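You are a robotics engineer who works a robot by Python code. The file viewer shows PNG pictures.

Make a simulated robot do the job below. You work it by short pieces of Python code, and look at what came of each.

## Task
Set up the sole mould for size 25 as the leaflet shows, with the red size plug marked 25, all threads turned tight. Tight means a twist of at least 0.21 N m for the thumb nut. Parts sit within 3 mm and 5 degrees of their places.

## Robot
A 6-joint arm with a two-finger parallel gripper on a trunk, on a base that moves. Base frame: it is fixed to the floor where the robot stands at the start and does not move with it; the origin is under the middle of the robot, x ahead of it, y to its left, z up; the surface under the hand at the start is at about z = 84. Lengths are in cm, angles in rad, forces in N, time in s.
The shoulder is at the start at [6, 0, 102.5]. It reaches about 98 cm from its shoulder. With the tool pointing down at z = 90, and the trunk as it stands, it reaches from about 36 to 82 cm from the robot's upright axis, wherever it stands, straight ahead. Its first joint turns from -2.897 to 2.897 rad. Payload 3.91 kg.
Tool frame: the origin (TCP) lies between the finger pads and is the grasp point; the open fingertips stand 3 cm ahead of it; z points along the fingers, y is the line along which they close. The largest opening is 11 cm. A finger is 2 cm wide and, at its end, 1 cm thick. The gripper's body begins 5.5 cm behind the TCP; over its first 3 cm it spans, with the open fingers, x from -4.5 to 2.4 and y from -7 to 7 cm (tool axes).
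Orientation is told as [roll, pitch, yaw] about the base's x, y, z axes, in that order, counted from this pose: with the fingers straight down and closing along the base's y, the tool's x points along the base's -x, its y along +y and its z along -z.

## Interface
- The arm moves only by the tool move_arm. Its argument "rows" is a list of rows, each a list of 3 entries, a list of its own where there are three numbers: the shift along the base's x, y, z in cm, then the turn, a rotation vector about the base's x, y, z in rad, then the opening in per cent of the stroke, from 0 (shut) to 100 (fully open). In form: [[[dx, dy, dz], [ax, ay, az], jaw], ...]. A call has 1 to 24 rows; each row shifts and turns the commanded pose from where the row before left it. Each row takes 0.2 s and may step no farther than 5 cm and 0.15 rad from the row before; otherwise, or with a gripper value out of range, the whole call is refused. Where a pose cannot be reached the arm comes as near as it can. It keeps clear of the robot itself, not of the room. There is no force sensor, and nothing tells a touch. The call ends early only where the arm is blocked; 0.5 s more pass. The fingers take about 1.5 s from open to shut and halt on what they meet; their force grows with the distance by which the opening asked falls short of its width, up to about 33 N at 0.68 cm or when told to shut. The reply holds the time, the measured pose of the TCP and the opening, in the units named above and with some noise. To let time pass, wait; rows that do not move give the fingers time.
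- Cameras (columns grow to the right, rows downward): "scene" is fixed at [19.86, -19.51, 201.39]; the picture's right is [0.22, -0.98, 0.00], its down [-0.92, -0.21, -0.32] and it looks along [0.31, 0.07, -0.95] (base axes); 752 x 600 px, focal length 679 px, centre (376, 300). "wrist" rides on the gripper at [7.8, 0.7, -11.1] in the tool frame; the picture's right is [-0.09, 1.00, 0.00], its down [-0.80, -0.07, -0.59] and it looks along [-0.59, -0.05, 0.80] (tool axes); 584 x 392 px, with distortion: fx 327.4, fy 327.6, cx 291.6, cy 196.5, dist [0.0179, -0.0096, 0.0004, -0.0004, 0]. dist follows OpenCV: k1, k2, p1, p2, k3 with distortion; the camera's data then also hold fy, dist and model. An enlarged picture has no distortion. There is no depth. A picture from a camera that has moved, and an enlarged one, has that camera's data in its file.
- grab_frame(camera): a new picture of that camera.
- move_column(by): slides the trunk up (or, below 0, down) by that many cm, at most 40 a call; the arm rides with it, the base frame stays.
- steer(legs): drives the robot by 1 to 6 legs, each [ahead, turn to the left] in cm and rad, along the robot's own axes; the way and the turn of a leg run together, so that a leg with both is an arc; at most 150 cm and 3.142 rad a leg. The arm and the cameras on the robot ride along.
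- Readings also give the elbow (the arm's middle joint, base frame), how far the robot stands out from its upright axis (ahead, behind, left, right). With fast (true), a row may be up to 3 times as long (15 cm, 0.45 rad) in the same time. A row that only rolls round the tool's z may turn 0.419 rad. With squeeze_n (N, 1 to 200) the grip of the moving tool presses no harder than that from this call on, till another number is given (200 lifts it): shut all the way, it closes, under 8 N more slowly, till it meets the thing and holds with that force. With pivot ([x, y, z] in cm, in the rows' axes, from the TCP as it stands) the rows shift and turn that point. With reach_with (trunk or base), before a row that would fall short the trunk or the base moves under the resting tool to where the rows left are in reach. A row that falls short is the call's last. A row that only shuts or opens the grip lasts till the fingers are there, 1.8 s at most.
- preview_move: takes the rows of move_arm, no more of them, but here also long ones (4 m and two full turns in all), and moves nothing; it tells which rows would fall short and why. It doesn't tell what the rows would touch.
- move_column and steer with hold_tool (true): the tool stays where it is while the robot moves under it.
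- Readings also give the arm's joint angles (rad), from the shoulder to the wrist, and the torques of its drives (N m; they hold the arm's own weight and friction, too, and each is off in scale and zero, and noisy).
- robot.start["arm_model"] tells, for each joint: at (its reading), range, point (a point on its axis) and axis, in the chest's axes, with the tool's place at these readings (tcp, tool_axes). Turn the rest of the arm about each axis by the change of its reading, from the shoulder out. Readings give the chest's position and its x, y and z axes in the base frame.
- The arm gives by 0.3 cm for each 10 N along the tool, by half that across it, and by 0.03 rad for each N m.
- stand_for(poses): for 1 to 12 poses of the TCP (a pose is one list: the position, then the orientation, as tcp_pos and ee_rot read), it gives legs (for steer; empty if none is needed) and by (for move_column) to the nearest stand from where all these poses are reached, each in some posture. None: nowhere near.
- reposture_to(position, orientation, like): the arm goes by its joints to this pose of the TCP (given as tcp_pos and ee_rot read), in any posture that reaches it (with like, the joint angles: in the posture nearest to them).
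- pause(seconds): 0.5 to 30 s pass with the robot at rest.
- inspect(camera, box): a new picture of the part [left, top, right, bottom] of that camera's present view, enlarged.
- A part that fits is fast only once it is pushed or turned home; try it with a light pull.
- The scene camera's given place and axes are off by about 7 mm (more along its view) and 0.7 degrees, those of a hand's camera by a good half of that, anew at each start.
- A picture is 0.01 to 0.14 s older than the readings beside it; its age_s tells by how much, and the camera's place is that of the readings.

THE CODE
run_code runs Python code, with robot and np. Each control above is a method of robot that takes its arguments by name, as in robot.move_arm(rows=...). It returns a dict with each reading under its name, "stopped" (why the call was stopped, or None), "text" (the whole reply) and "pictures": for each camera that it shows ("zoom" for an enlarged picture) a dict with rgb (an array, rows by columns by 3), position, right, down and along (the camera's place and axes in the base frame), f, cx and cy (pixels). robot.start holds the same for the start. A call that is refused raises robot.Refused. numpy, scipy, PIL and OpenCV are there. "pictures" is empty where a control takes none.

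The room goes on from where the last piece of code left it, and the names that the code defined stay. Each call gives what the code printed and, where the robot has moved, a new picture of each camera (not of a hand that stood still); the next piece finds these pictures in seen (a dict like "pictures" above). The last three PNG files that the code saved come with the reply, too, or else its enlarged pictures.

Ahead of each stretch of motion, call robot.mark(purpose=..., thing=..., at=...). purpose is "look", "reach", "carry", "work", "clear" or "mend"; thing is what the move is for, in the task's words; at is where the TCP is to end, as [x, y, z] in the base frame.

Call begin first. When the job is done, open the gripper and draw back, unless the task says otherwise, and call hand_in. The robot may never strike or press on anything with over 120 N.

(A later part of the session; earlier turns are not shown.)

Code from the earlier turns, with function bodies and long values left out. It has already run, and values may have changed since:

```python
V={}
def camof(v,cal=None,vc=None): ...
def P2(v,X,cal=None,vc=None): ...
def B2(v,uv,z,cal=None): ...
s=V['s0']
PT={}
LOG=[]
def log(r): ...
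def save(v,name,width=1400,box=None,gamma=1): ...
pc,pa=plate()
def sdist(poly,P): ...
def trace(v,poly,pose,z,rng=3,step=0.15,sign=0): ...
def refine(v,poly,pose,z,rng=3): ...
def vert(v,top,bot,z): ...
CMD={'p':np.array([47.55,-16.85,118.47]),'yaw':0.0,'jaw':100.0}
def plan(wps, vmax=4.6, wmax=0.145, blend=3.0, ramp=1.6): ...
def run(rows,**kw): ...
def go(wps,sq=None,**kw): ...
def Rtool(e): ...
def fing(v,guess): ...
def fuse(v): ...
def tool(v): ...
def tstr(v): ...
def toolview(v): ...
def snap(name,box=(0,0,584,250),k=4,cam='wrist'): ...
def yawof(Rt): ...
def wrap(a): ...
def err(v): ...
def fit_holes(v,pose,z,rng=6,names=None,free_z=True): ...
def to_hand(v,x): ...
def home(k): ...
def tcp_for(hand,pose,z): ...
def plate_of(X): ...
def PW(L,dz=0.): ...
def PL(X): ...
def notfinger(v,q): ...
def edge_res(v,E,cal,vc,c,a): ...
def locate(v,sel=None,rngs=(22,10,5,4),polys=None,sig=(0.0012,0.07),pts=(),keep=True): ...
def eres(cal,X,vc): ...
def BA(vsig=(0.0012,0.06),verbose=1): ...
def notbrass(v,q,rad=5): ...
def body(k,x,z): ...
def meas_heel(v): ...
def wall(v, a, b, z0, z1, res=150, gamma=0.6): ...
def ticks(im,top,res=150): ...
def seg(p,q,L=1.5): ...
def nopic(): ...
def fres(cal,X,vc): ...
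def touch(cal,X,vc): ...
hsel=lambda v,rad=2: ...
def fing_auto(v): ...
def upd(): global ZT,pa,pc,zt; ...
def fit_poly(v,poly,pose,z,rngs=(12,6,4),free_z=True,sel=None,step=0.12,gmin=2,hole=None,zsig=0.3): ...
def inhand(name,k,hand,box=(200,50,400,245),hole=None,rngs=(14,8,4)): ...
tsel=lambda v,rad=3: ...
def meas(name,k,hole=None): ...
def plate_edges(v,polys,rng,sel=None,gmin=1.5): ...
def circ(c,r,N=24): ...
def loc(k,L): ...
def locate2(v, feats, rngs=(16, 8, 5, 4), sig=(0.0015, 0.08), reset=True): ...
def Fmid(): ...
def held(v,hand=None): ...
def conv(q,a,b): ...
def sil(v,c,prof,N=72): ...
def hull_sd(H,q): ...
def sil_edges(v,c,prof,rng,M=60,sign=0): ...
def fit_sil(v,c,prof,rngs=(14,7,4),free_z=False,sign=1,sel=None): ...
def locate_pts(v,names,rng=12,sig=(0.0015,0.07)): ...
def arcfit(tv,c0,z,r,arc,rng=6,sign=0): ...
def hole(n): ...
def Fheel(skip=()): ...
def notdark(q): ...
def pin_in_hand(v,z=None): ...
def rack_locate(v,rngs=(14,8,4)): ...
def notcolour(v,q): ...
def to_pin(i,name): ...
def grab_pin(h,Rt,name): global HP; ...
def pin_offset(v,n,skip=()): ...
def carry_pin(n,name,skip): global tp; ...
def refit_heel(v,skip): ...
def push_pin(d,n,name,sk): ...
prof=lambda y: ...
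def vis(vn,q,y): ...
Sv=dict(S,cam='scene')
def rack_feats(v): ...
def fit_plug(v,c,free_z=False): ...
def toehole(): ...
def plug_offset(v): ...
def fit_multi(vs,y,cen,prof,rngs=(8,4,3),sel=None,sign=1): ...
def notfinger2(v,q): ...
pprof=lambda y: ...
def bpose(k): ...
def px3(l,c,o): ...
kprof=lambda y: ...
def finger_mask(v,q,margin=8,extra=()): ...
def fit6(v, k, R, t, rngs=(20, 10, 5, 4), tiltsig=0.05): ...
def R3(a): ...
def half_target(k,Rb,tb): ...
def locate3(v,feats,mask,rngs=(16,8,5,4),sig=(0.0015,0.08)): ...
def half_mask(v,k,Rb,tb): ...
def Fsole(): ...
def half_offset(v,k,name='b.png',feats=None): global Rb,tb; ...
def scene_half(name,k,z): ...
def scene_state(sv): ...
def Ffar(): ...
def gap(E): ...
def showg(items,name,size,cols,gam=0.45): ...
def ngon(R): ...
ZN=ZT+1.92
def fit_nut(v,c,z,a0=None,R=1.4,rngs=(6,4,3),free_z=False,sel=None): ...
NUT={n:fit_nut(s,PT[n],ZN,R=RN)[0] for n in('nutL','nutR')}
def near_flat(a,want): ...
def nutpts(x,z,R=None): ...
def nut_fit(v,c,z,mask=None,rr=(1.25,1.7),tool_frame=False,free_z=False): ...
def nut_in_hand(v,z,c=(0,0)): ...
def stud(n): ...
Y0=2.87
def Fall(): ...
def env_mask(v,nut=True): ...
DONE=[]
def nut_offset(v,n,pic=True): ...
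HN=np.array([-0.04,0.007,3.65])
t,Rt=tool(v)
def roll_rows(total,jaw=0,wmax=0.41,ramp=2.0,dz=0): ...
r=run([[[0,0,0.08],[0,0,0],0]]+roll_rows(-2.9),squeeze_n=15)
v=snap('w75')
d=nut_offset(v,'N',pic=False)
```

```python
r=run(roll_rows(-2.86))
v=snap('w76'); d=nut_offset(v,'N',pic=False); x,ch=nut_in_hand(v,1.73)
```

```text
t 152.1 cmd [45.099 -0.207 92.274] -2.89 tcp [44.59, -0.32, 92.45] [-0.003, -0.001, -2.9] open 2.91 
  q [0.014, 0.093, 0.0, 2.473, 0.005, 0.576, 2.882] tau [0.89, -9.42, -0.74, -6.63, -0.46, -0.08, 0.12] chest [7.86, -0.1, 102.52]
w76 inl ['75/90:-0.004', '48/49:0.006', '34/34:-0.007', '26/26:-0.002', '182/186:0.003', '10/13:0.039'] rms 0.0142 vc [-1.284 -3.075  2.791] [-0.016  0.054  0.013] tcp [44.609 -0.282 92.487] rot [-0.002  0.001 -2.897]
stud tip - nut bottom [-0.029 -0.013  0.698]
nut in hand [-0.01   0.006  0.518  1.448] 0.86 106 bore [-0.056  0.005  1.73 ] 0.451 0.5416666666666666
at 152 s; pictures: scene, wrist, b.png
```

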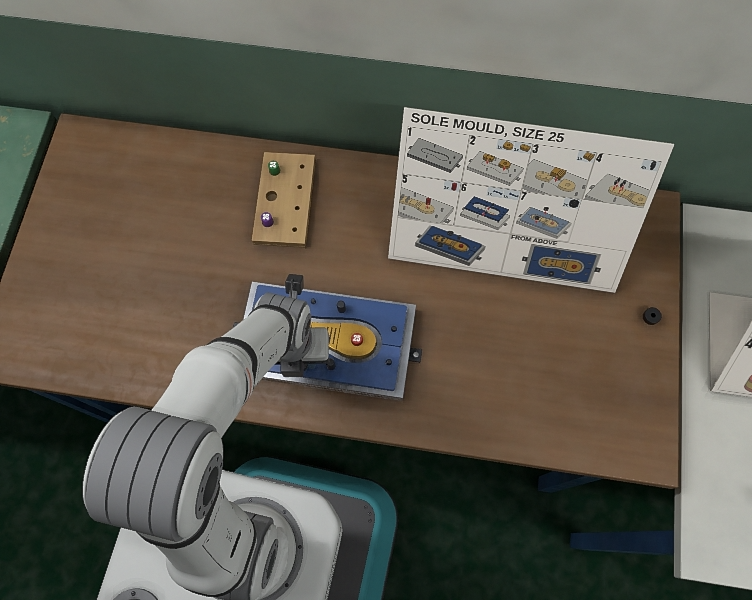

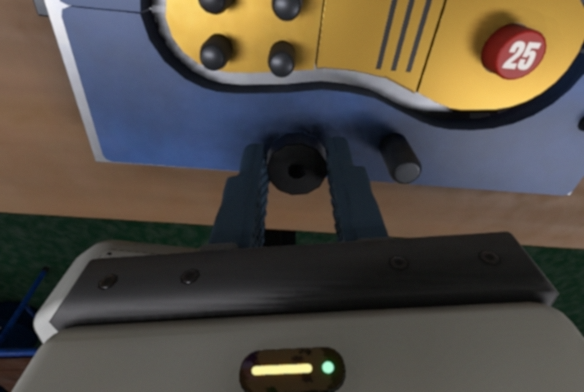

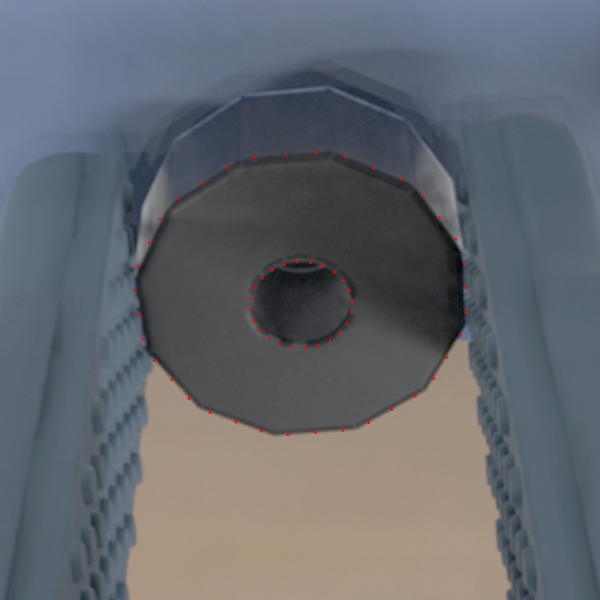

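```python
ST=11*np.pi/6
def rewind(shift=(0,0,0),sq=15,amount=ST):
    return run([[[0,0,0],[0,0,0],34],[[float(a) for a in shift],[0,0,0],34]][:2 if any(shift) else 1]+roll_rows(amount,34)+[[[0,0,0],[0,0,0],0]],squeeze_n=sq)
def nut_state(name,n,pic=False):
    global HN
    v=snap(name); q=locate3(v,Fall(),env_mask(v),rngs=(14,8,5,4)); t,Rt=tool(v); tv=toolview(v)
    # the nut's axis is the stud's: solve its height from where its top face shows
    z=HN[2]-1.92
    for it in range(2):
        ax=Rt.T@(np.r_[stud(n)[:2],t[2]-z]-t)
        x,gq,m=nut_fit(v,ax,z,mask=lambda q:np.abs(B2(tv,q,z)[:,1])<1.25,tool_frame=True)
        cam=camof(tv)[0]; z=cam[2]+(z-cam[2])*(ax[0]-cam[0])/(x[0]-cam[0])
    HN=np.r_[ax[:2],z+1.92]; gapz=(t+Rt@HN)[2]-pc[2]-1.4
    print(f'  axis in hand {ax[:2]} top z {z:.3f} half-width {x[3]:.3f} turn in hand {(x[2]+np.pi/12)%(np.pi/6)-np.pi/12:.3f} gap over half {gapz:.3f}')
    if pic: showg([(v,P2(tv,[0,0,z])[0],220,[P2(tv,nutpts(x,z,x[3]/np.cos(np.pi/12)))],'')],'b.png',450,1)
    return v,gapz
r=rewind((-0.04,-0.01,0)); r=run(roll_rows(-ST)); v,gp=nut_state('w77','N',True)
```

```text
t 157.3 cmd [45.059 -0.217 92.274] 2.8696 tcp [44.71, -0.45, 92.37] [-0.001, -0.001, 2.867] open 2.79 
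  q [0.012, 0.094, 0.0, 2.475, 0.002, 0.572, -2.883] tau [0.51, -9.94, -0.75, -5.87, 0.09, -0.01, 0.05] chest [7.87, -0.12, 102.52]
t 160.9 cmd [45.059 -0.217 92.274] -2.89 tcp [44.58, -0.4, 92.29] [-0.002, -0.002, -2.895] open 2.73 
  q [0.014, 0.096, 0.0, 2.477, 0.005, 0.571, 2.878] tau [1.15, -11.62, -0.82, -8.04, -0.32, -0.1, 0.11] chest [7.88, -0.09, 102.51]
w77 inl ['70/89:-0.005', '46/47:0.004', '33/33:-0.007', '26/26:-0.003', '187/187:0.003', '12/12:0.020'] rms 0.0146 vc [-1.058 -3.42   2.733] [-0.082  0.075  0.031] tcp [44.534 -0.301 92.312] rot [-0.002  0.001 -2.894]
  axis in hand [0.011 0.008] top z 1.763 half-width 1.458 turn in hand 0.105 gap over half 0.214
at 161 s; pictures: scene, wrist, b.png
```

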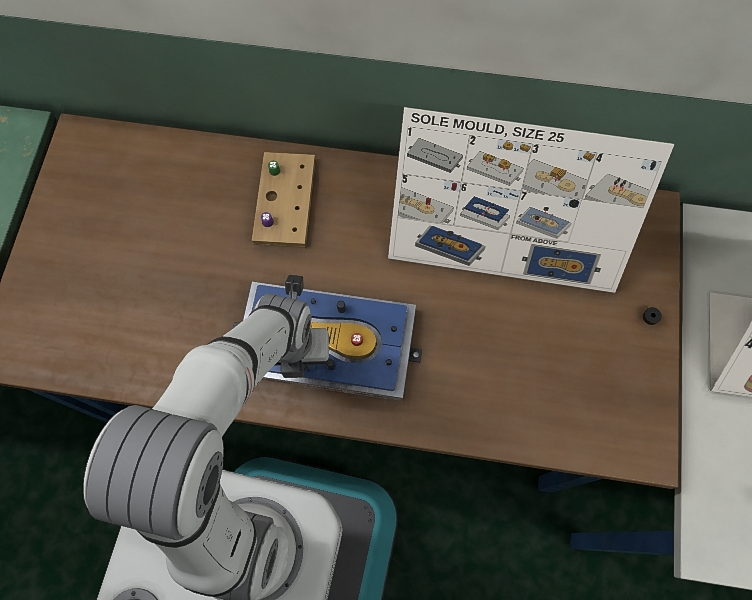

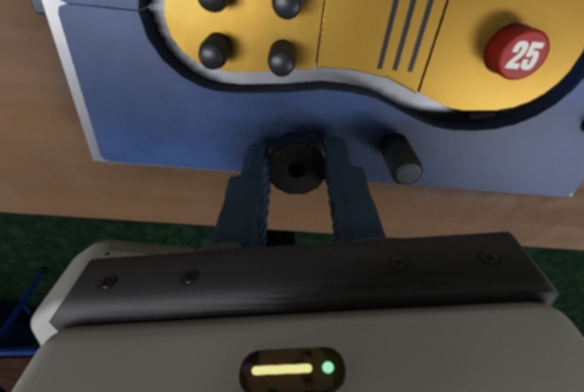

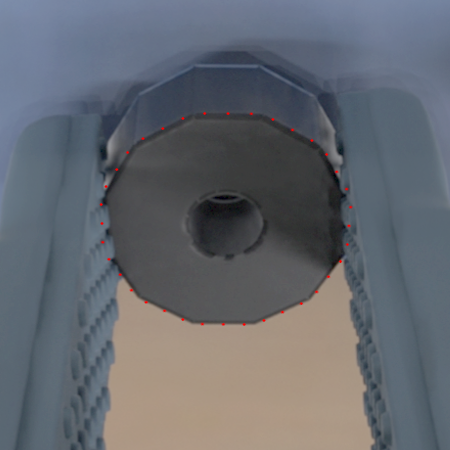

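```python
def nut_gap(v,n,z=1.73):
    t,Rt=tool(v); tv=toolview(v)
    for it in range(2):
        ax=Rt.T@(np.r_[stud(n)[:2],t[2]-z]-t)
        x,gq,m=nut_fit(v,ax,z,mask=lambda q:np.abs(B2(tv,q,z)[:,1])<1.15,tool_frame=True)
        cam=camof(tv)[0]; z=cam[2]+(z-cam[2])*(ax[0]-cam[0])/(x[0]-cam[0])
    print(v['name'],f'tcp z {t[2]:.3f} axis {ax[:2]} fit {x} top z {z:.3f} gap {t[2]-z-1.92-pc[2]-1.4:.3f}')
for n in('w74','w75','w76','w77'): nut_gap(V[n],'N')
print([ (l['time'],l['joint torques'][6]) for l in LOG[-60:]])
T7=np.array([l['joint torques'][6] for l in LOG]); print(T7.mean(),T7.std())
nopic()
```

```text
w74 tcp z 92.624 axis [-0.087 -0.004] fit [-0.087  0.004  0.     1.461] top z 1.834 gap 0.456
w75 tcp z 92.545 axis [-0.077  0.005] fit [-0.077  0.007  0.523  1.424] top z 1.777 gap 0.434
w76 tcp z 92.487 axis [-0.068  0.009] fit [-0.069  0.003  0.519  1.459] top z 1.823 gap 0.330
w77 tcp z 92.312 axis [0.011 0.008] fit [0.011 0.002 0.105 1.458] top z 1.764 gap 0.214
[(65.2, 0.06), (66.6, 0.13), (67.9, 0.12), (68.7, 0.04), (69.4, 0.13), (72.2, 0.1), (73.4, 0.1), (74.2, 0.06), (77.1, 0.15), (77.7, 0.06), (78.2, 0.05), (79.4, 0.05), (80.1, 0.13), (83.1, 0.11), (84.2, 0.09), (84.8, 0.1), (87.8, 0.14), (88.3, 0.11), (89.6, 0.12), (90.5, 0.07), (92.7, 0.11), (93.7, 0.06), (94.2, 0.13), (95.3, 0.12), (98.7, 0.13), (99.6, 0.09), (100.3, 0.14), (101.5, 0.12), (103.0, 0.09), (103.9, 0.14), (107.3, 0.14), (108.3, 0.06), (109.1, 0.04), (110.4, 0.12), (115.4, 0.07), (116.4, 0.07), (117.6, 0.09), (119.1, -0.01), (120.0, 0.06), (125.1, 0.13), (126.2, 0.12), (127.0, 0.19), (130.9, 0.1), (131.6, 0.1), (132.8, 0.05), (133.5, 0.12), (134.6, 0.19), (135.8, 0.25), (136.7, 0.06), (139.6, 0.13), (140.9, 0.08), (141.6, 0.1), (145.1, 0.14), (145.8, 0.12), (146.8, 0.18), (147.5, 0.09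), (149.9, 0.1), (152.1, 0.12), (157.3, 0.05), (160.9, 0.11)]
0.10669902912621358 0.04618217092860364
at 161 s; pictures: z.png
```

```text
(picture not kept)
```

```python
r=rewind((0.02,0,-0.13),amount=ST); 
v,gp=nut_state('w78','N')
r=run(roll_rows(-ST)); v,gp=nut_state('w79','N',True)
```

```text
t 166.0 cmd [45.079 -0.217 92.144] 2.8696 tcp [44.68, -0.38, 92.3] [-0.003, 0.0, 2.869] open 2.91 
  q [0.014, 0.098, 0.0, 2.475, 0.003, 0.569, -2.883] tau [0.14, -9.06, -0.82, -6.26, 0.02, -0.02, 0.06] chest [7.87, -0.11, 102.52]
w78 inl ['78/81:-0.002', '23/23:0.010', '68/68:0.001', '23/26:-0.003', '146/155:0.000', '34/44:-0.012'] rms 0.0095 vc [-1.447 -0.429 -1.386] [-0.052  0.029 -0.008] tcp [44.63  -0.329 92.294] rot [-0.001 -0.     2.867]
  axis in hand [-0.087 -0.001] top z 1.739 half-width 1.458 turn in hand 0.111 gap over half 0.221
t 169.7 cmd [45.079 -0.217 92.144] -2.89 tcp [44.65, -0.32, 92.1] [-0.004, 0.005, -2.899] open 2.88 
  q [0.014, 0.098, 0.0, 2.48, 0.01, 0.56, 2.873] tau [0.15, -10.93, -0.83, -5.65, -0.23, 0.4, 0.15] chest [7.87, 0.06, 102.49]
w79 inl ['68/89:-0.004', '46/47:0.004', '34/34:-0.007', '26/26:-0.003', '183/183:0.003', '13/13:0.039'] rms 0.0145 vc [-1.194 -2.932  2.518] [-0.046  0.073  0.005] tcp [44.602 -0.288 92.168] rot [-0.003  0.007 -2.897]
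  axis in hand [-0.07   0.007] top z 1.733 half-width 1.462 turn in hand 0.108 gap over half 0.100
at 170 s; pictures: scene, wrist, b.png
```

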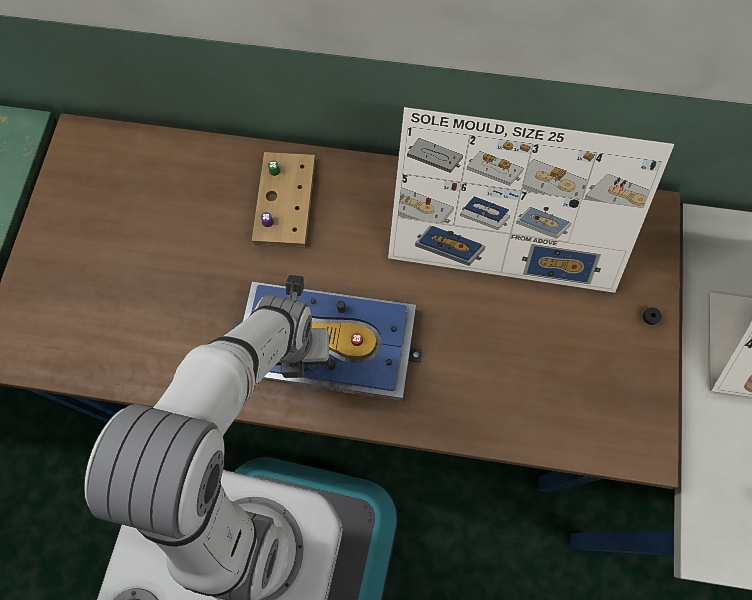

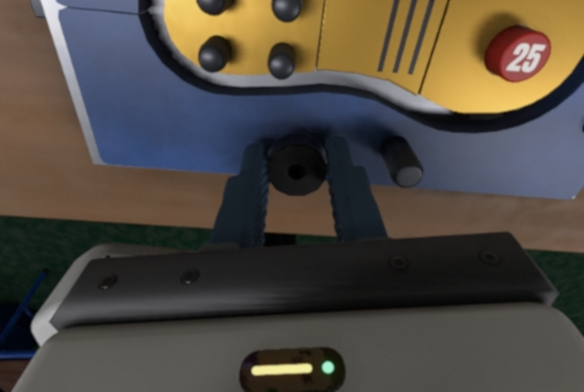

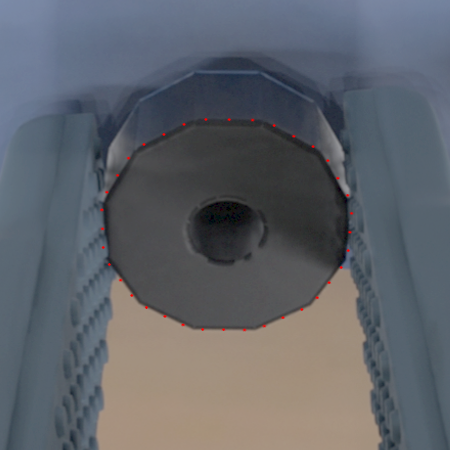

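```python
r=rewind((-0.03,0,-0.12),amount=ST-0.108)
def turn(a,wmax=0.41):
    r=run(roll_rows(-a,wmax=wmax)); print('   T7-0.105 =',round(r['joint torques'][6]-0.105,3),'yaw lag',round(wrap(r['ee_rot'][2]-CMD['yaw']),4)); return r
r=turn(3.7); v,gp=nut_state('w80','N',True)
```

```text
t 174.8 cmd [45.049 -0.217 92.024] 2.7616 tcp [44.62, -0.34, 92.14] [-0.001, 0.006, 2.758] open 2.93 
  q [0.01, 0.098, 0.0, 2.48, -0.003, 0.56, -2.765] tau [0.47, -10.24, -0.84, -6.07, 0.13, 0.05, 0.12] chest [7.83, 0.06, 102.5]
t 177.4 cmd [45.049 -0.217 92.024] -0.9384 tcp [44.47, -0.17, 92.13] [-0.002, 0.006, -0.943] open 2.95 
  q [0.014, 0.099, 0.0, 2.478, 0.007, 0.565, 0.927] tau [1.19, -10.31, -0.85, -7.3, -0.32, -0.1, 0.08] chest [7.84, 0.09, 102.49]
   T7-0.105 = -0.025 yaw lag -0.0046
w80 inl ['25/25:0.008', '0/0:0.000', '60/60:0.004', '11/11:-0.002', '69/77:-0.004', '75/80:-0.001'] rms 0.0085 vc [ 0.541 -2.591  1.966] [-0.018 -0.131 -0.029] tcp [44.51  -0.274 92.147] rot [ 0.001  0.004 -0.943]
  axis in hand [-0.053  0.011] top z 1.757 half-width 1.424 turn in hand -0.002 gap over half 0.055
at 177 s; pictures: scene, wrist, b.png
```

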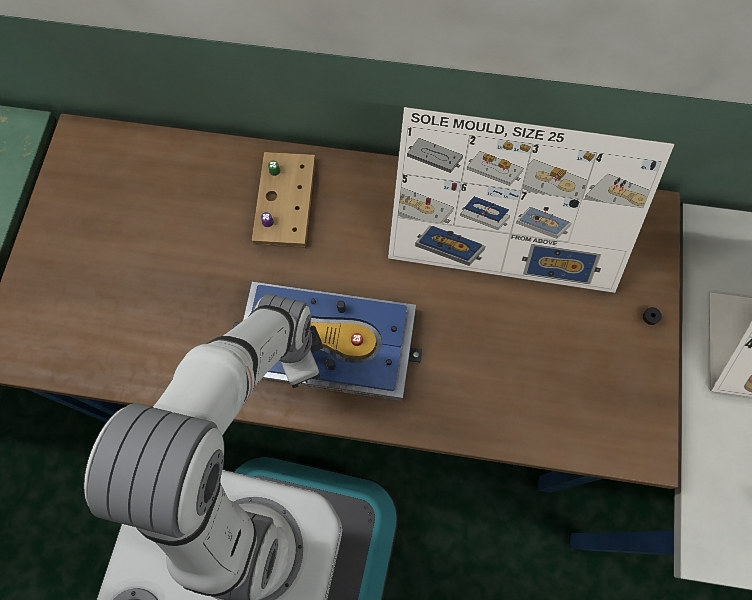

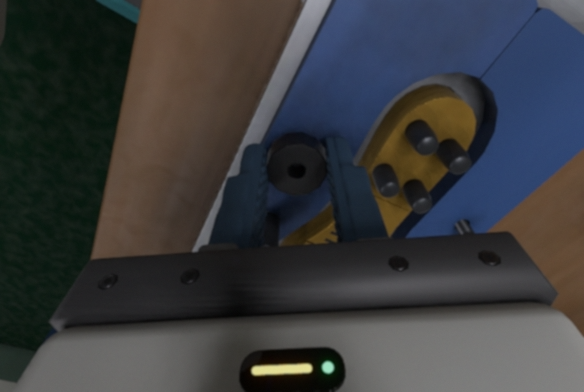

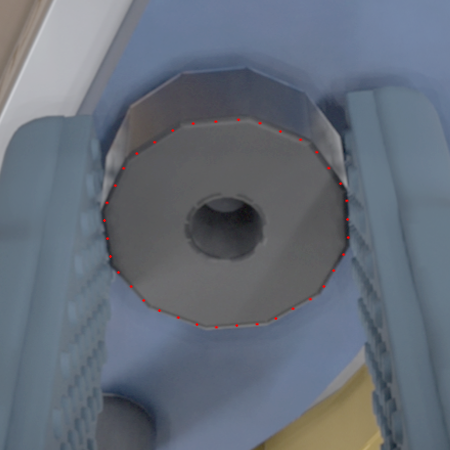

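```python
def quick_turn_in_hand(name):
    v=snap(name,(240,110,350,210),k=5); tv=toolview(v); z=HN[2]-1.92
    x,gq,m=nut_fit(v,HN,z,mask=lambda q:np.abs(B2(tv,q,z)[:,1])<1.15,tool_frame=True); a=(x[2]+np.pi/12)%(np.pi/6)-np.pi/12
    print('   nut in hand',x[:2],'turn',round(a,3)); showg([(v,P2(tv,[0,0,z])[0],220,[P2(tv,nutpts(x,z,x[3]/np.cos(np.pi/12)))],'')],'b.png',400,1); return a
for i,a in enumerate((1.0,0.95)):
    r=turn(a); an=quick_turn_in_hand(f'w81{i}')
    if abs(r['joint torques'][6]-0.105)>0.13 or abs(an)>0.03: break
```

```text
t 178.6 cmd [45.049 -0.217 92.024] -1.9384 tcp [44.63, -0.3, 92.13] [-0.002, 0.001, -1.947] open 2.95 
  q [0.012, 0.101, 0.0, 2.478, 0.007, 0.564, 1.929] tau [1.16, -10.32, -0.78, -7.5, -0.29, -0.1, 0.15] chest [7.84, 0.09, 102.49]
   T7-0.105 = 0.045 yaw lag -0.0086
   nut in hand [-0.081  0.005] turn -0.006
t 179.7 cmd [45.049 -0.217 92.024] -2.8884 tcp [44.65, -0.34, 92.11] [-0.002, 0.002, -2.901] open 2.95 
  q [0.014, 0.099, 0.0, 2.48, 0.005, 0.559, 2.88] tau [1.55, -10.97, -0.73, -6.12, -0.26, 0.12, 0.09] chest [7.86, 0.1, 102.49]
   T7-0.105 = -0.015 yaw lag -0.0126
   nut in hand [-0.029  0.003] turn -0.006
at 180 s; pictures: scene, wrist, b.png
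```

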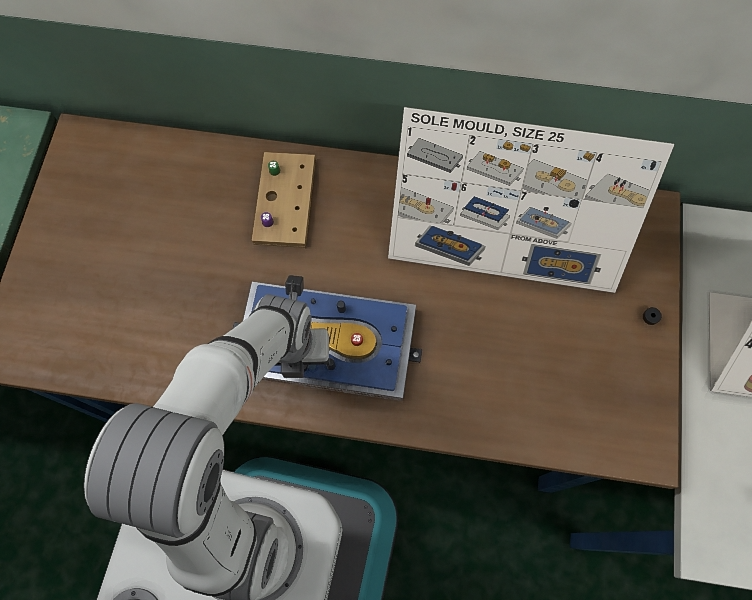

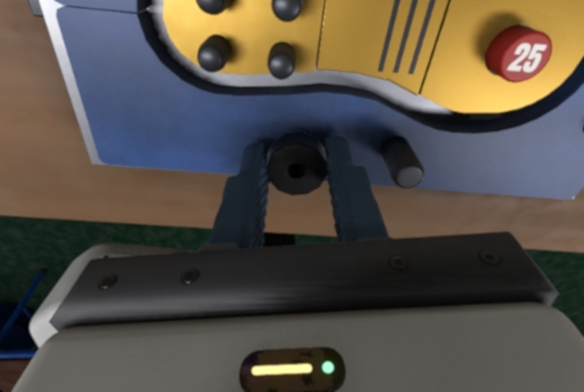

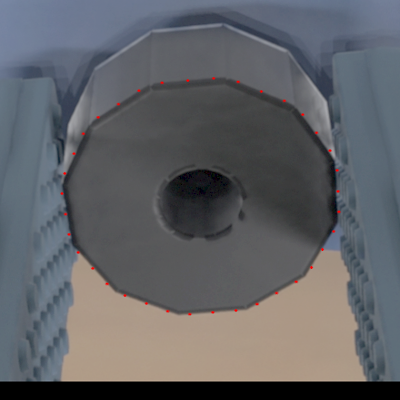

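```python
r=rewind((0.0,0.04,-0.05),amount=ST)
for i,a in enumerate((1.2,0.8,0.8,0.8,0.8,0.7,0.6)):
    r=turn(a); an=quick_turn_in_hand(f'w82{i}')
    if abs(r['joint torques'][6]-0.105)>0.12 or abs(an)>0.03: break
```

```text
t 184.9 cmd [45.049 -0.177 91.974] 2.8712 tcp [44.58, -0.36, 92.19] [0.0, -0.001, 2.871] open 2.83 
  q [0.012, 0.101, 0.0, 2.477, -0.002, 0.564, -2.88] tau [-0.06, -9.65, -0.74, -6.05, -0.06, 0.0, 0.11] chest [7.84, 0.06, 102.5]
t 186.4 cmd [45.049 -0.177 91.974] 1.6712 tcp [44.63, -0.48, 92.13] [0.0, -0.001, 1.666] open 2.81 
  q [0.014, 0.101, 0.0, 2.478, 0.0, 0.564, -1.679] tau [0.11, -9.98, -0.79, -6.12, 0.03, -0.03, 0.13] chest [7.83, 0.06, 102.49]
   T7-0.105 = 0.025 yaw lag -0.0052
   nut in hand [-0.075  0.009] turn 0.003
t 187.6 cmd [45.049 -0.177 91.974] 0.8712 tcp [44.58, -0.45, 92.12] [0.001, 0.003, 0.863] open 2.81 
  q [0.012, 0.101, 0.0, 2.478, -0.002, 0.565, -0.869] tau [-0.34, -9.51, -0.89, -7.38, -0.03, -0.39, 0.13] chest [7.87, -0.01, 102.36]
   T7-0.105 = 0.025 yaw lag -0.0082
   nut in hand [-0.066  0.012] turn 0.004
t 188.8 cmd [45.049 -0.177 91.974] 0.0712 tcp [44.5, -0.36, 92.1] [0.0, 0.003, 0.068] open 2.88 
  q [0.01, 0.101, 0.0, 2.478, 0.0, 0.564, -0.08] tau [0.65, -10.48, -0.84, -6.15, 0.11, 0.2, 0.21] chest [7.92, -0.01, 102.35]
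   T7-0.105 = 0.105 yaw lag -0.0032
   nut in hand [0.047 0.004] turn 0.083
at 189 s; pictures: scene, wrist, b.png
```

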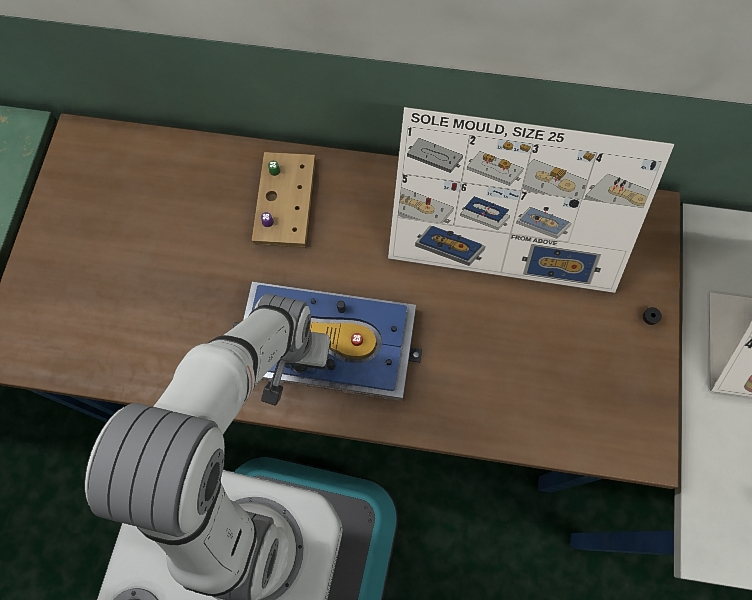

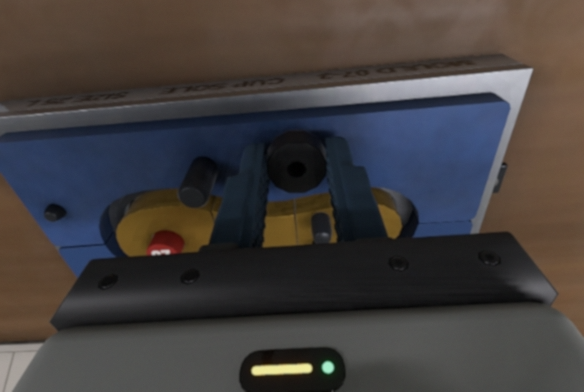

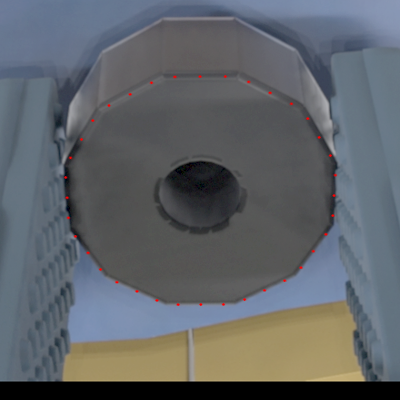

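```python
def tighten(a,sq,name):
    r=run([[[0,0,0],[0,0,-a/2],0],[[0,0,0],[0,0,-a/2],0]],squeeze_n=sq); print('   T7-0.105 =',round(r['joint torques'][6]-0.105,3),'yaw lag',round(wrap(r['ee_rot'][2]-CMD['yaw']),4)); return r,quick_turn_in_hand(name)
r=run([[[0,0,0],[0,0,0],0]],squeeze_n=24)
r,an=tighten(0.08,24,'w83')
```

```text
t 189.2 cmd [45.049 -0.177 91.974] 0.0712 tcp [44.5, -0.36, 92.1] [0.0, 0.003, 0.069] open 2.86 
  q [0.01, 0.101, 0.0, 2.478, 0.0, 0.564, -0.08] tau [-0.04, -10.61, -0.79, -6.88, -0.11, 0.23, 0.24] chest [7.91, -0.01, 102.35]
t 190.1 cmd [45.049 -0.177 91.974] -0.0088 tcp [44.53, -0.36, 92.1] [0.0, 0.002, -0.014] open 2.8 
  q [0.01, 0.103, 0.0, 2.477, 0.0, 0.564, 0.003] tau [-0.01, -9.54, -0.8, -6.1, 0.03, 0.1, 0.16] chest [7.9, -0.01, 102.36]
   T7-0.105 = 0.055 yaw lag -0.0052
   nut in hand [0.103 0.016] turn 0.009
at 190 s; pictures: scene, wrist, b.png
```

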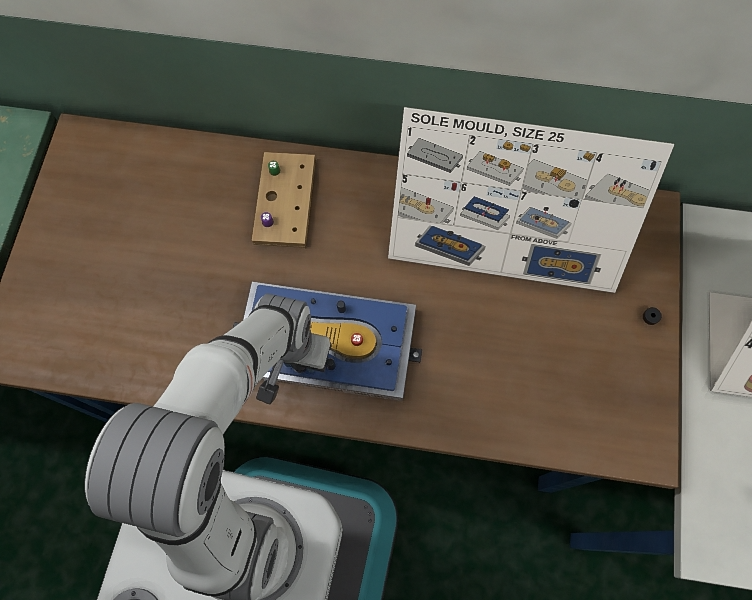

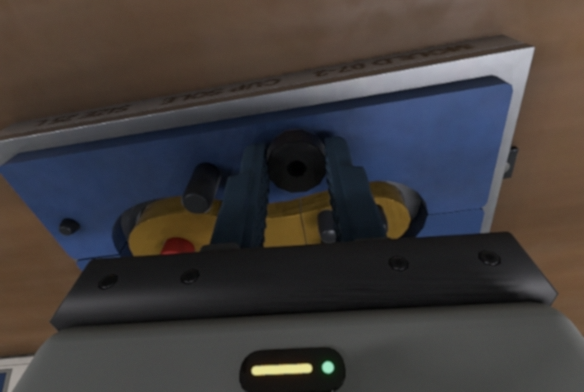

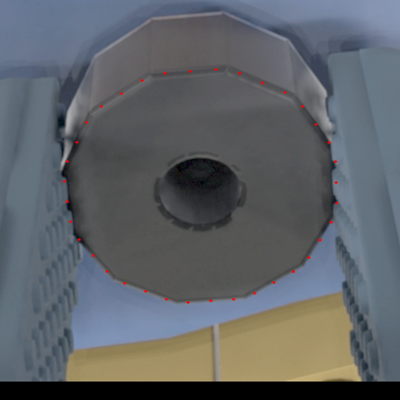

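```python
r=run([[[0,0,0],[0,0,0],0]],squeeze_n=200)
r,an=tighten(0.16,200,'w84')
```

```text
t 190.5 cmd [45.049 -0.177 91.974] -0.0088 tcp [44.53, -0.36, 92.1] [0.0, 0.002, -0.016] open 2.75 
  q [0.01, 0.103, 0.0, 2.477, 0.0, 0.564, 0.005] tau [0.08, -9.81, -0.82, -5.88, 0.12, -0.1, -0.01] chest [7.9, -0.01, 102.36]
t 191.3 cmd [45.049 -0.177 91.974] -0.1688 tcp [44.57, -0.39, 92.06] [0.0, 0.001, -0.161] open 2.69 
  q [0.01, 0.103, 0.0, 2.477, -0.002, 0.564, 0.152] tau [0.29, -9.33, -0.86, -6.01, 0.39, 0.1, 0.43] chest [7.9, -0.01, 102.36]
   T7-0.105 = 0.325 yaw lag 0.0078
   nut in hand [0.113 0.012] turn -0.114
at 191 s; pictures: scene, wrist, b.png
```

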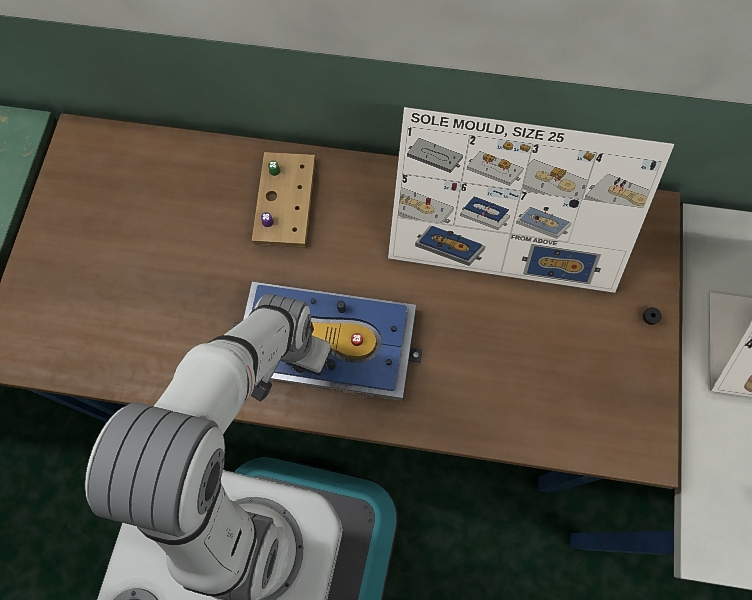

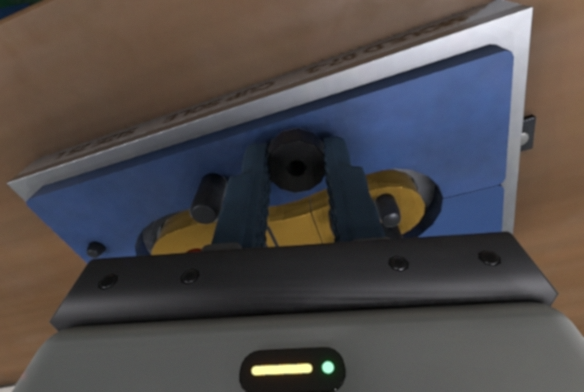

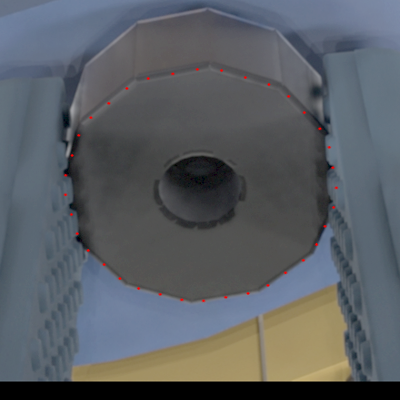

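```python
r,an=tighten(0.08,200,'w85')
r=log(robot.pause(seconds=0.5)); print(r['joint torques'],r['ee_rot'],r['opening'])
```

```text
t 192.0 cmd [45.049 -0.177 91.974] -0.2488 tcp [44.58, -0.4, 92.06] [-0.001, -0.002, -0.237] open 2.67 
  q [0.01, 0.103, 0.0, 2.477, -0.002, 0.564, 0.227] tau [0.58, -9.59, -0.74, -5.88, 0.59, -0.01, 0.62] chest [7.9, -0.01, 102.35]
   T7-0.105 = 0.515 yaw lag 0.0118
   nut in hand [0.126 0.015] turn -0.127
[0.26, -9.81, -0.85, -5.8, 0.25, -0.05, 0.59] [-0.001, 0.0, -0.244] 2.67
at 193 s; pictures: scene, wrist, b.png
```

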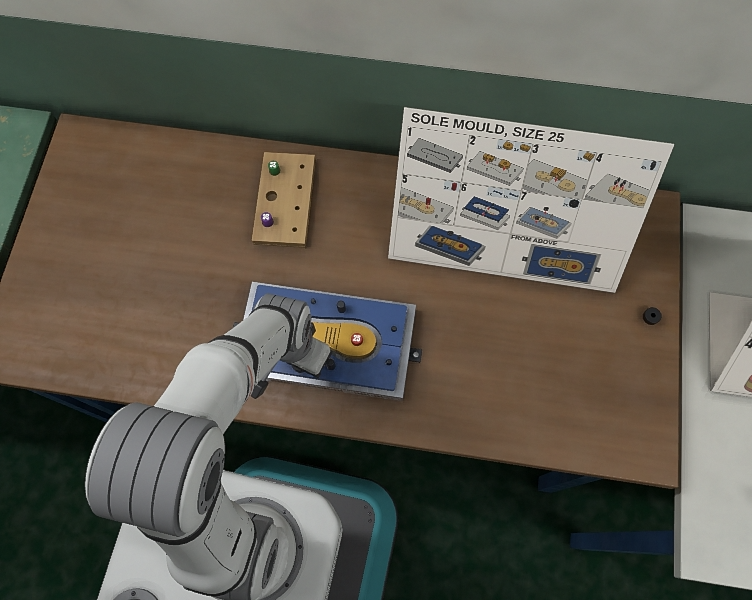

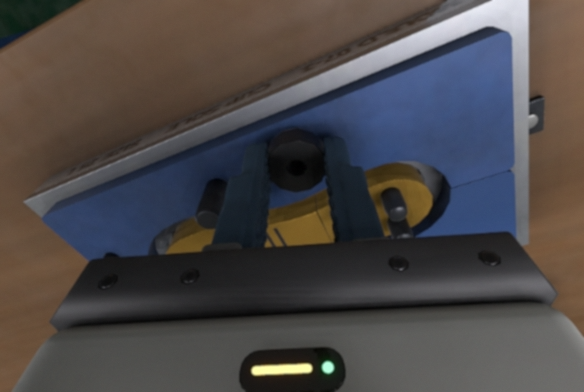

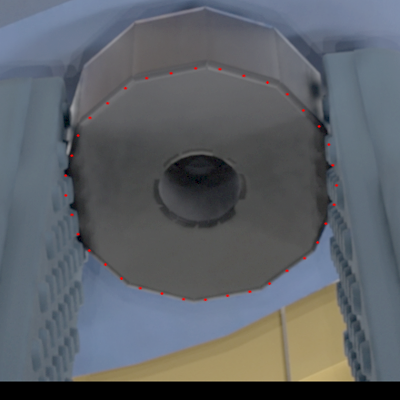

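```python
DONE.append('N')
sv=snap('s9',(100,400,420,600),3,'scene'); save(sv,'a.png',960)
print('table near edge',B2(Sv,[(0,384),(232,416),(440,449),(679,486)],ZT))
for z in(86.4,80): print(z,B2(Sv,[(250,477),(320,487),(341,513),(330,598)],z))
print(LOG[-1]['robot x, y, heading'])
```

```text
a.png scale 1.0010427528675705
table near edge [[ 30.67   51.73   84.014]
 [ 34.164   9.927  84.014]
 [ 36.473 -26.335  84.014]
 [ 39.169 -66.318  84.014]]
86.4 [[ 24.863   3.517  86.4  ]
 [ 25.838  -8.162  86.4  ]
 [ 22.632 -12.486  86.4  ]
 [  9.958 -13.791  86.4  ]]
80 [[ 25.11    4.828  80.   ]
 [ 26.14   -7.499  80.   ]
 [ 22.755 -12.064  80.   ]
 [  9.377 -13.441  80.   ]]
[7.81, -0.28, -0.004]
at 193 s; pictures: a.png
```

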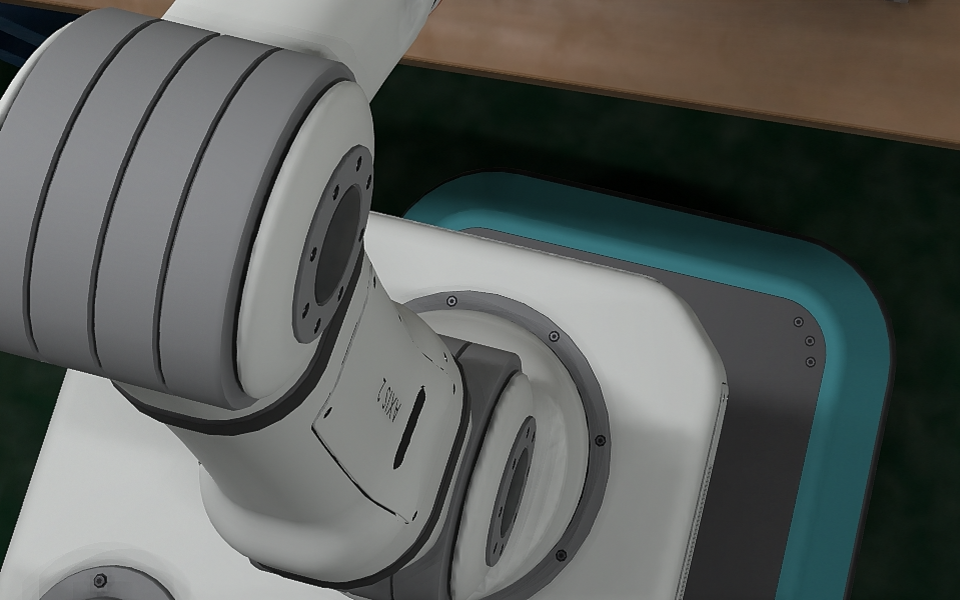

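```python
robot.mark(purpose="clear",thing="thumb nut",at=[44.58,-0.4,95.8])
r=run([[[0,0,0],[0,0,0],36]])
xr,_,_=nut_fit(s,PT['nutR'],ZN); NUT['nutR']=xr; g=np.r_[xr[:2],ZT+0.55+3]; YN=near_flat(xr[2],0.64); print(g,YN)
robot.mark(purpose="reach",thing="thumb nut",at=[float(a) for a in g])
p0=CMD['p'].copy(); gc=g-np.array([-0.4,-0.2,0.05])-[5.5,0,0]
rows=plan([((p0[0],p0[1],96.0),CMD['yaw'],36),((gc[0]-1.2,gc[1]+3.5,95.0),YN-0.04,40),((gc[0],gc[1],91.0),YN,40)],blend=1.3); print(len(rows),robot.preview_move(rows=rows)['text'])
r=run(rows)
s10=snap('s10',(225,275,430,405),6,'scene'); save(s10,'a.png',900)
```

```text
t 193.3 cmd [45.049 -0.177 91.974] -0.2488 tcp [44.58, -0.4, 92.04] [-0.001, 0.001, -0.251] open 4.02 
  q [0.012, 0.103, 0.0, 2.477, -0.002, 0.562, 0.243] tau [0.17, -9.58, -0.79, -6.17, 0.02, 0.14, 0.15] chest [7.9, -0.01, 102.35]
[ 67.561 -58.903  87.564] 0.6417207421382265
16 every row is in reach
t 196.9 cmd [ 62.461 -58.703  91.   ] 0.6417 tcp [61.91, -59.0, 91.13] [0.001, 0.0, 0.637] open 4.37 
  q [0.887, 1.211, 0.0, 0.497, -0.002, 1.431, -1.522] tau [-0.11, -31.41, -0.86, -9.31, -0.11, 0.07, 0.14] chest [7.92, -0.05, 102.36]
a.png scale 0.7317073170731707
at 197 s; pictures: scene, wrist, a.png
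```

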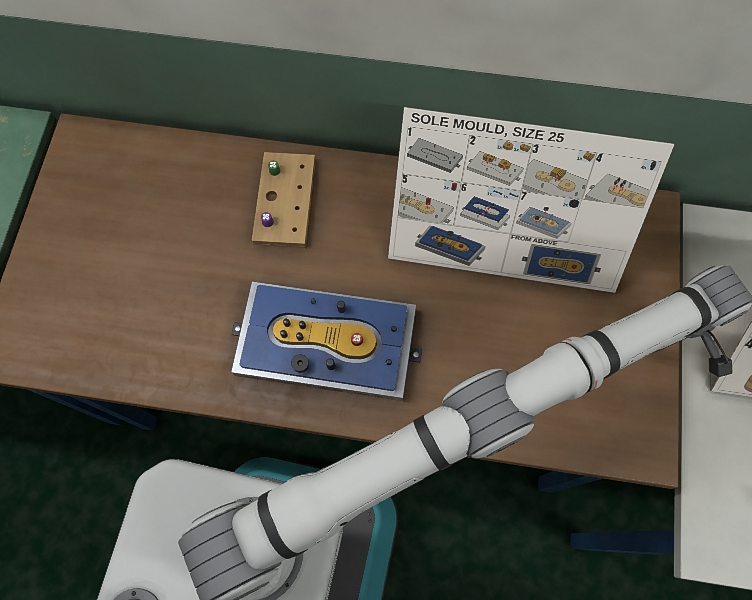

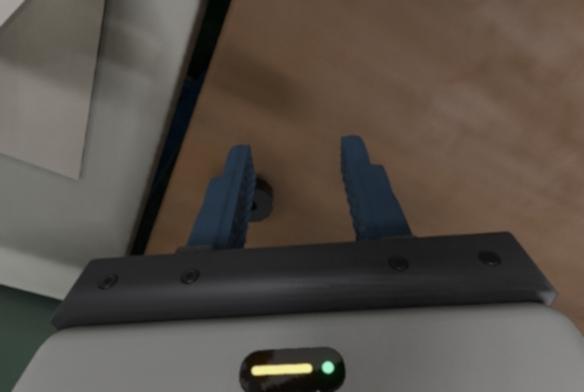

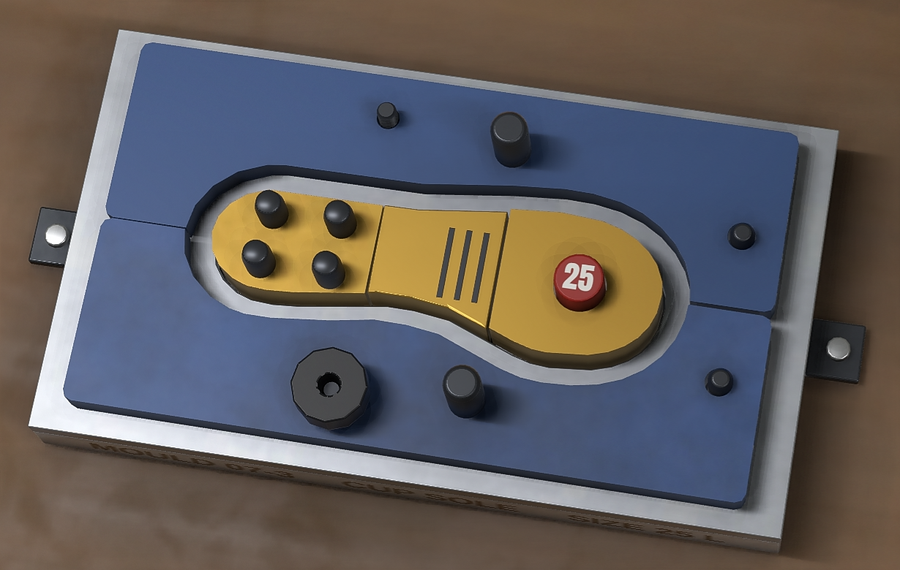

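```python
scene_state(s10); print(nut_fit(s10,stud('N'),pc[2]+1.4+1.92),stud('N'))
print('trunk corner',B2(Sv,[(165,460),(137,478)],86))
r=log(robot.steer(legs=[[5.6,0]])); print(r['stopped'],r['tcp_pos'],r['ee_rot'],r['robot x, y, heading'],r['joint angles'])
CMD['p']=CMD['p']+[5.6,0,0]; LOG[-1]['cmd']=(CMD['p'].copy(),CMD['yaw'],CMD['jaw'])
v=snap('w86',(200,60,400,230)); t,Rt=tool(v); print(tstr(v))
xn,gq,n=nut_fit(v,NUT['nutR'],ZN,rr=(1.1,1.85)); xn,gq,n=nut_fit(v,xn,ZN); print(xn,gq,n,'in hand',Rt.T@(np.r_[xn[:2],ZN]-t))
showg([(v,P2(v,np.r_[xn[:2],ZN])[0],200,[P2(v,nutpts(xn,ZN))],'')],'b.png',450,1)
```

```text
toe [-0.01   0.079] -0.0069 0.98
mid [-0.024  0.004] -0.0057 0.95
heel [-0.065  0.01 ] -0.0126 0.95
bL [-0.045  0.026] -0.0047 0.98
bR [-0.029  0.015] -0.0 0.95
(array([44.557, -0.269,  0.412,  1.417]), 0.68, 180) [44.546 -0.304 89.534]
trunk corner [[24.43  18.268 86.   ]
 [20.63  21.882 86.   ]]
None [67.43, -58.88, 91.08] [-0.003, 0.002, 0.634] [13.36, -0.16, 0.004] [0.885, 1.211, 0.0, 0.501, -0.003, 1.426, -1.518]
tcp [ 67.466 -58.875  91.071] rot [-0.004  0.003  0.633]
[ 67.573 -58.955   0.114   1.445] 0.78 180 in hand [-0.053 -0.11   5.137]
at 198 s; pictures: scene, wrist, b.png
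```

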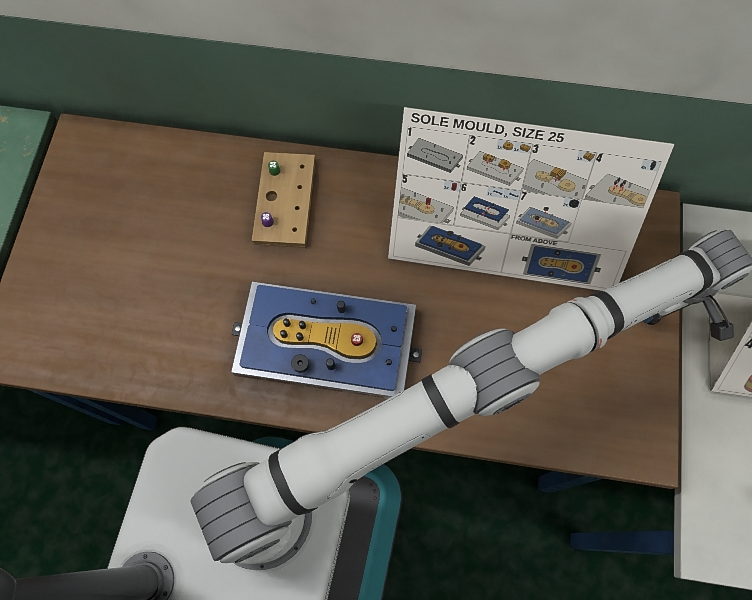

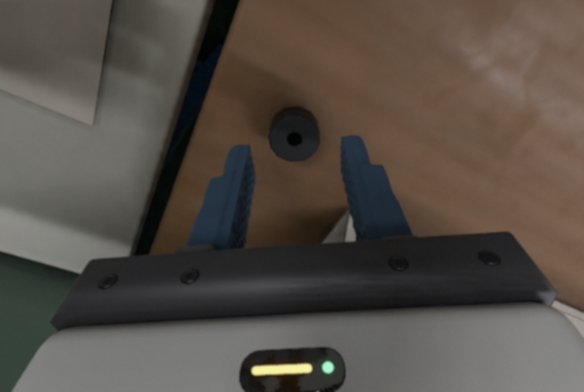

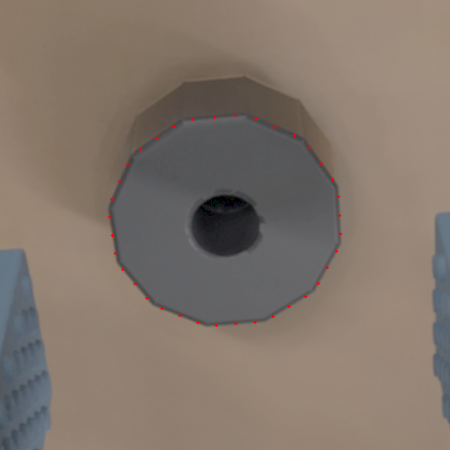

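```python
h=Rt.T@(np.r_[xn[:2],ZN]-t); d=Rt@(h-[0,0,1.68]); dy=near_flat(xn[2],yawof(Rt))-yawof(Rt); print(d,dy)
rows=plan([(CMD['p']+d*[.85,.85,0.3],CMD['yaw']+dy,38),(CMD['p']+d*[.85,.85,1],CMD['yaw']+dy,36)],vmax=1.5,blend=0.3); print(robot.preview_move(rows=rows)['text'])
r=run(rows)
r=run([[[0,0,0],[0,0,0],0]],squeeze_n=200)
v=snap('w87',(240,110,350,210),k=5); zn_t=tool(v)[0][2]-ZN; print(tstr(v),zn_t)
x,ch=nut_in_hand(v,zn_t); assert 2.7<r['opening']<3.0 and abs(x[0])<0.3
HN=np.array([x[0],x[1],zn_t+1.92])
Y0=2.9; tp=stud('F')-Rtool([0,0,Y0])@HN; print(tp)
robot.mark(purpose="carry",thing="thumb nut",at=[float(a) for a in tp])
c=tp-np.array([-0.55,-0.15,0.08]); p0=CMD['p'].copy()
rows=plan([((p0[0]-0.2,p0[1]+0.3,90.5),CMD['yaw'],0),((p0[0]-2.5,p0[1]+6,95.7),CMD['yaw']+0.25,0),((c[0],c[1],95.9),Y0-0.03,0),((c[0],c[1],c[2]+0.45),Y0,0)],vmax=4.2,wmax=0.14,blend=1.2,ramp=2); print(len(rows),robot.preview_move(rows=rows[:24])['text'])
r=run(rows)
v=snap('w88'); x,ch=nut_in_hand(v,zn_t); d=nut_offset(v,'F')
```

```text
[ 0.107 -0.073 -3.456] 0.004675576790686753
every row is in reach
t 200.1 cmd [ 68.152 -58.765  87.544] 0.6464 tcp [67.57, -58.91, 87.54] [-0.001, 0.003, 0.638] open 4.06 
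  q [0.885, 1.243, 0.0, 0.527, -0.003, 1.368, -1.522] tau [0.03, -30.74, -0.77, -9.44, -0.03, 0.12, 0.13] chest [13.34, -0.0, 102.61]
t 200.8 cmd [ 68.152 -58.765  87.544] 0.6464 tcp [67.49, -58.95, 87.73] [-0.003, 0.003, 0.638] open 2.78 
  q [0.885, 1.243, 0.0, 0.525, -0.003, 1.37, -1.522] tau [-0.48, -29.11, -0.74, -8.97, 0.07, 0.17, 0.12] chest [13.31, 0.01, 102.62]
tcp [ 67.51  -58.979  87.758] rot [-0.004  0.003  0.638] 1.8241866582552433
nut in hand [-0.122  0.     0.     1.459] 0.73 106 bore [-0.145  0.004  1.824] 0.436 0.875
[56.229  0.448 93.278]
19 every row is in reach
t 205.1 cmd [56.779  0.598 93.648] 2.9 tcp [56.19, 0.41, 93.63] [-0.005, 0.005, 2.895] open 2.8 
  q [-0.01, 0.183, 0.0, 2.3, 0.005, 0.651, -2.89] tau [0.2, -12.64, -0.81, -6.59, -0.1, -0.03, 0.15] chest [13.3, 0.02, 102.62]
nut in hand [-0.119  0.005  0.007  1.462] 0.83 106 bore [-0.183 -0.021  1.824] 0.438 0.4166666666666667
w88 inl ['101/101:0.003', '92/92:0.011', '7/7:0.025', '14/14:0.007', '46/46:0.009', '154/156:-0.005'] rms 0.0093 vc [-3.053 -0.339  1.931] [-0.061  0.138  0.008] tcp [56.105  0.538 93.657] rot [-0.002  0.007  2.897]
stud tip - nut bottom [ 0.097 -0.093 -0.378]
at 205 s; pictures: scene, wrist, b.png
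```

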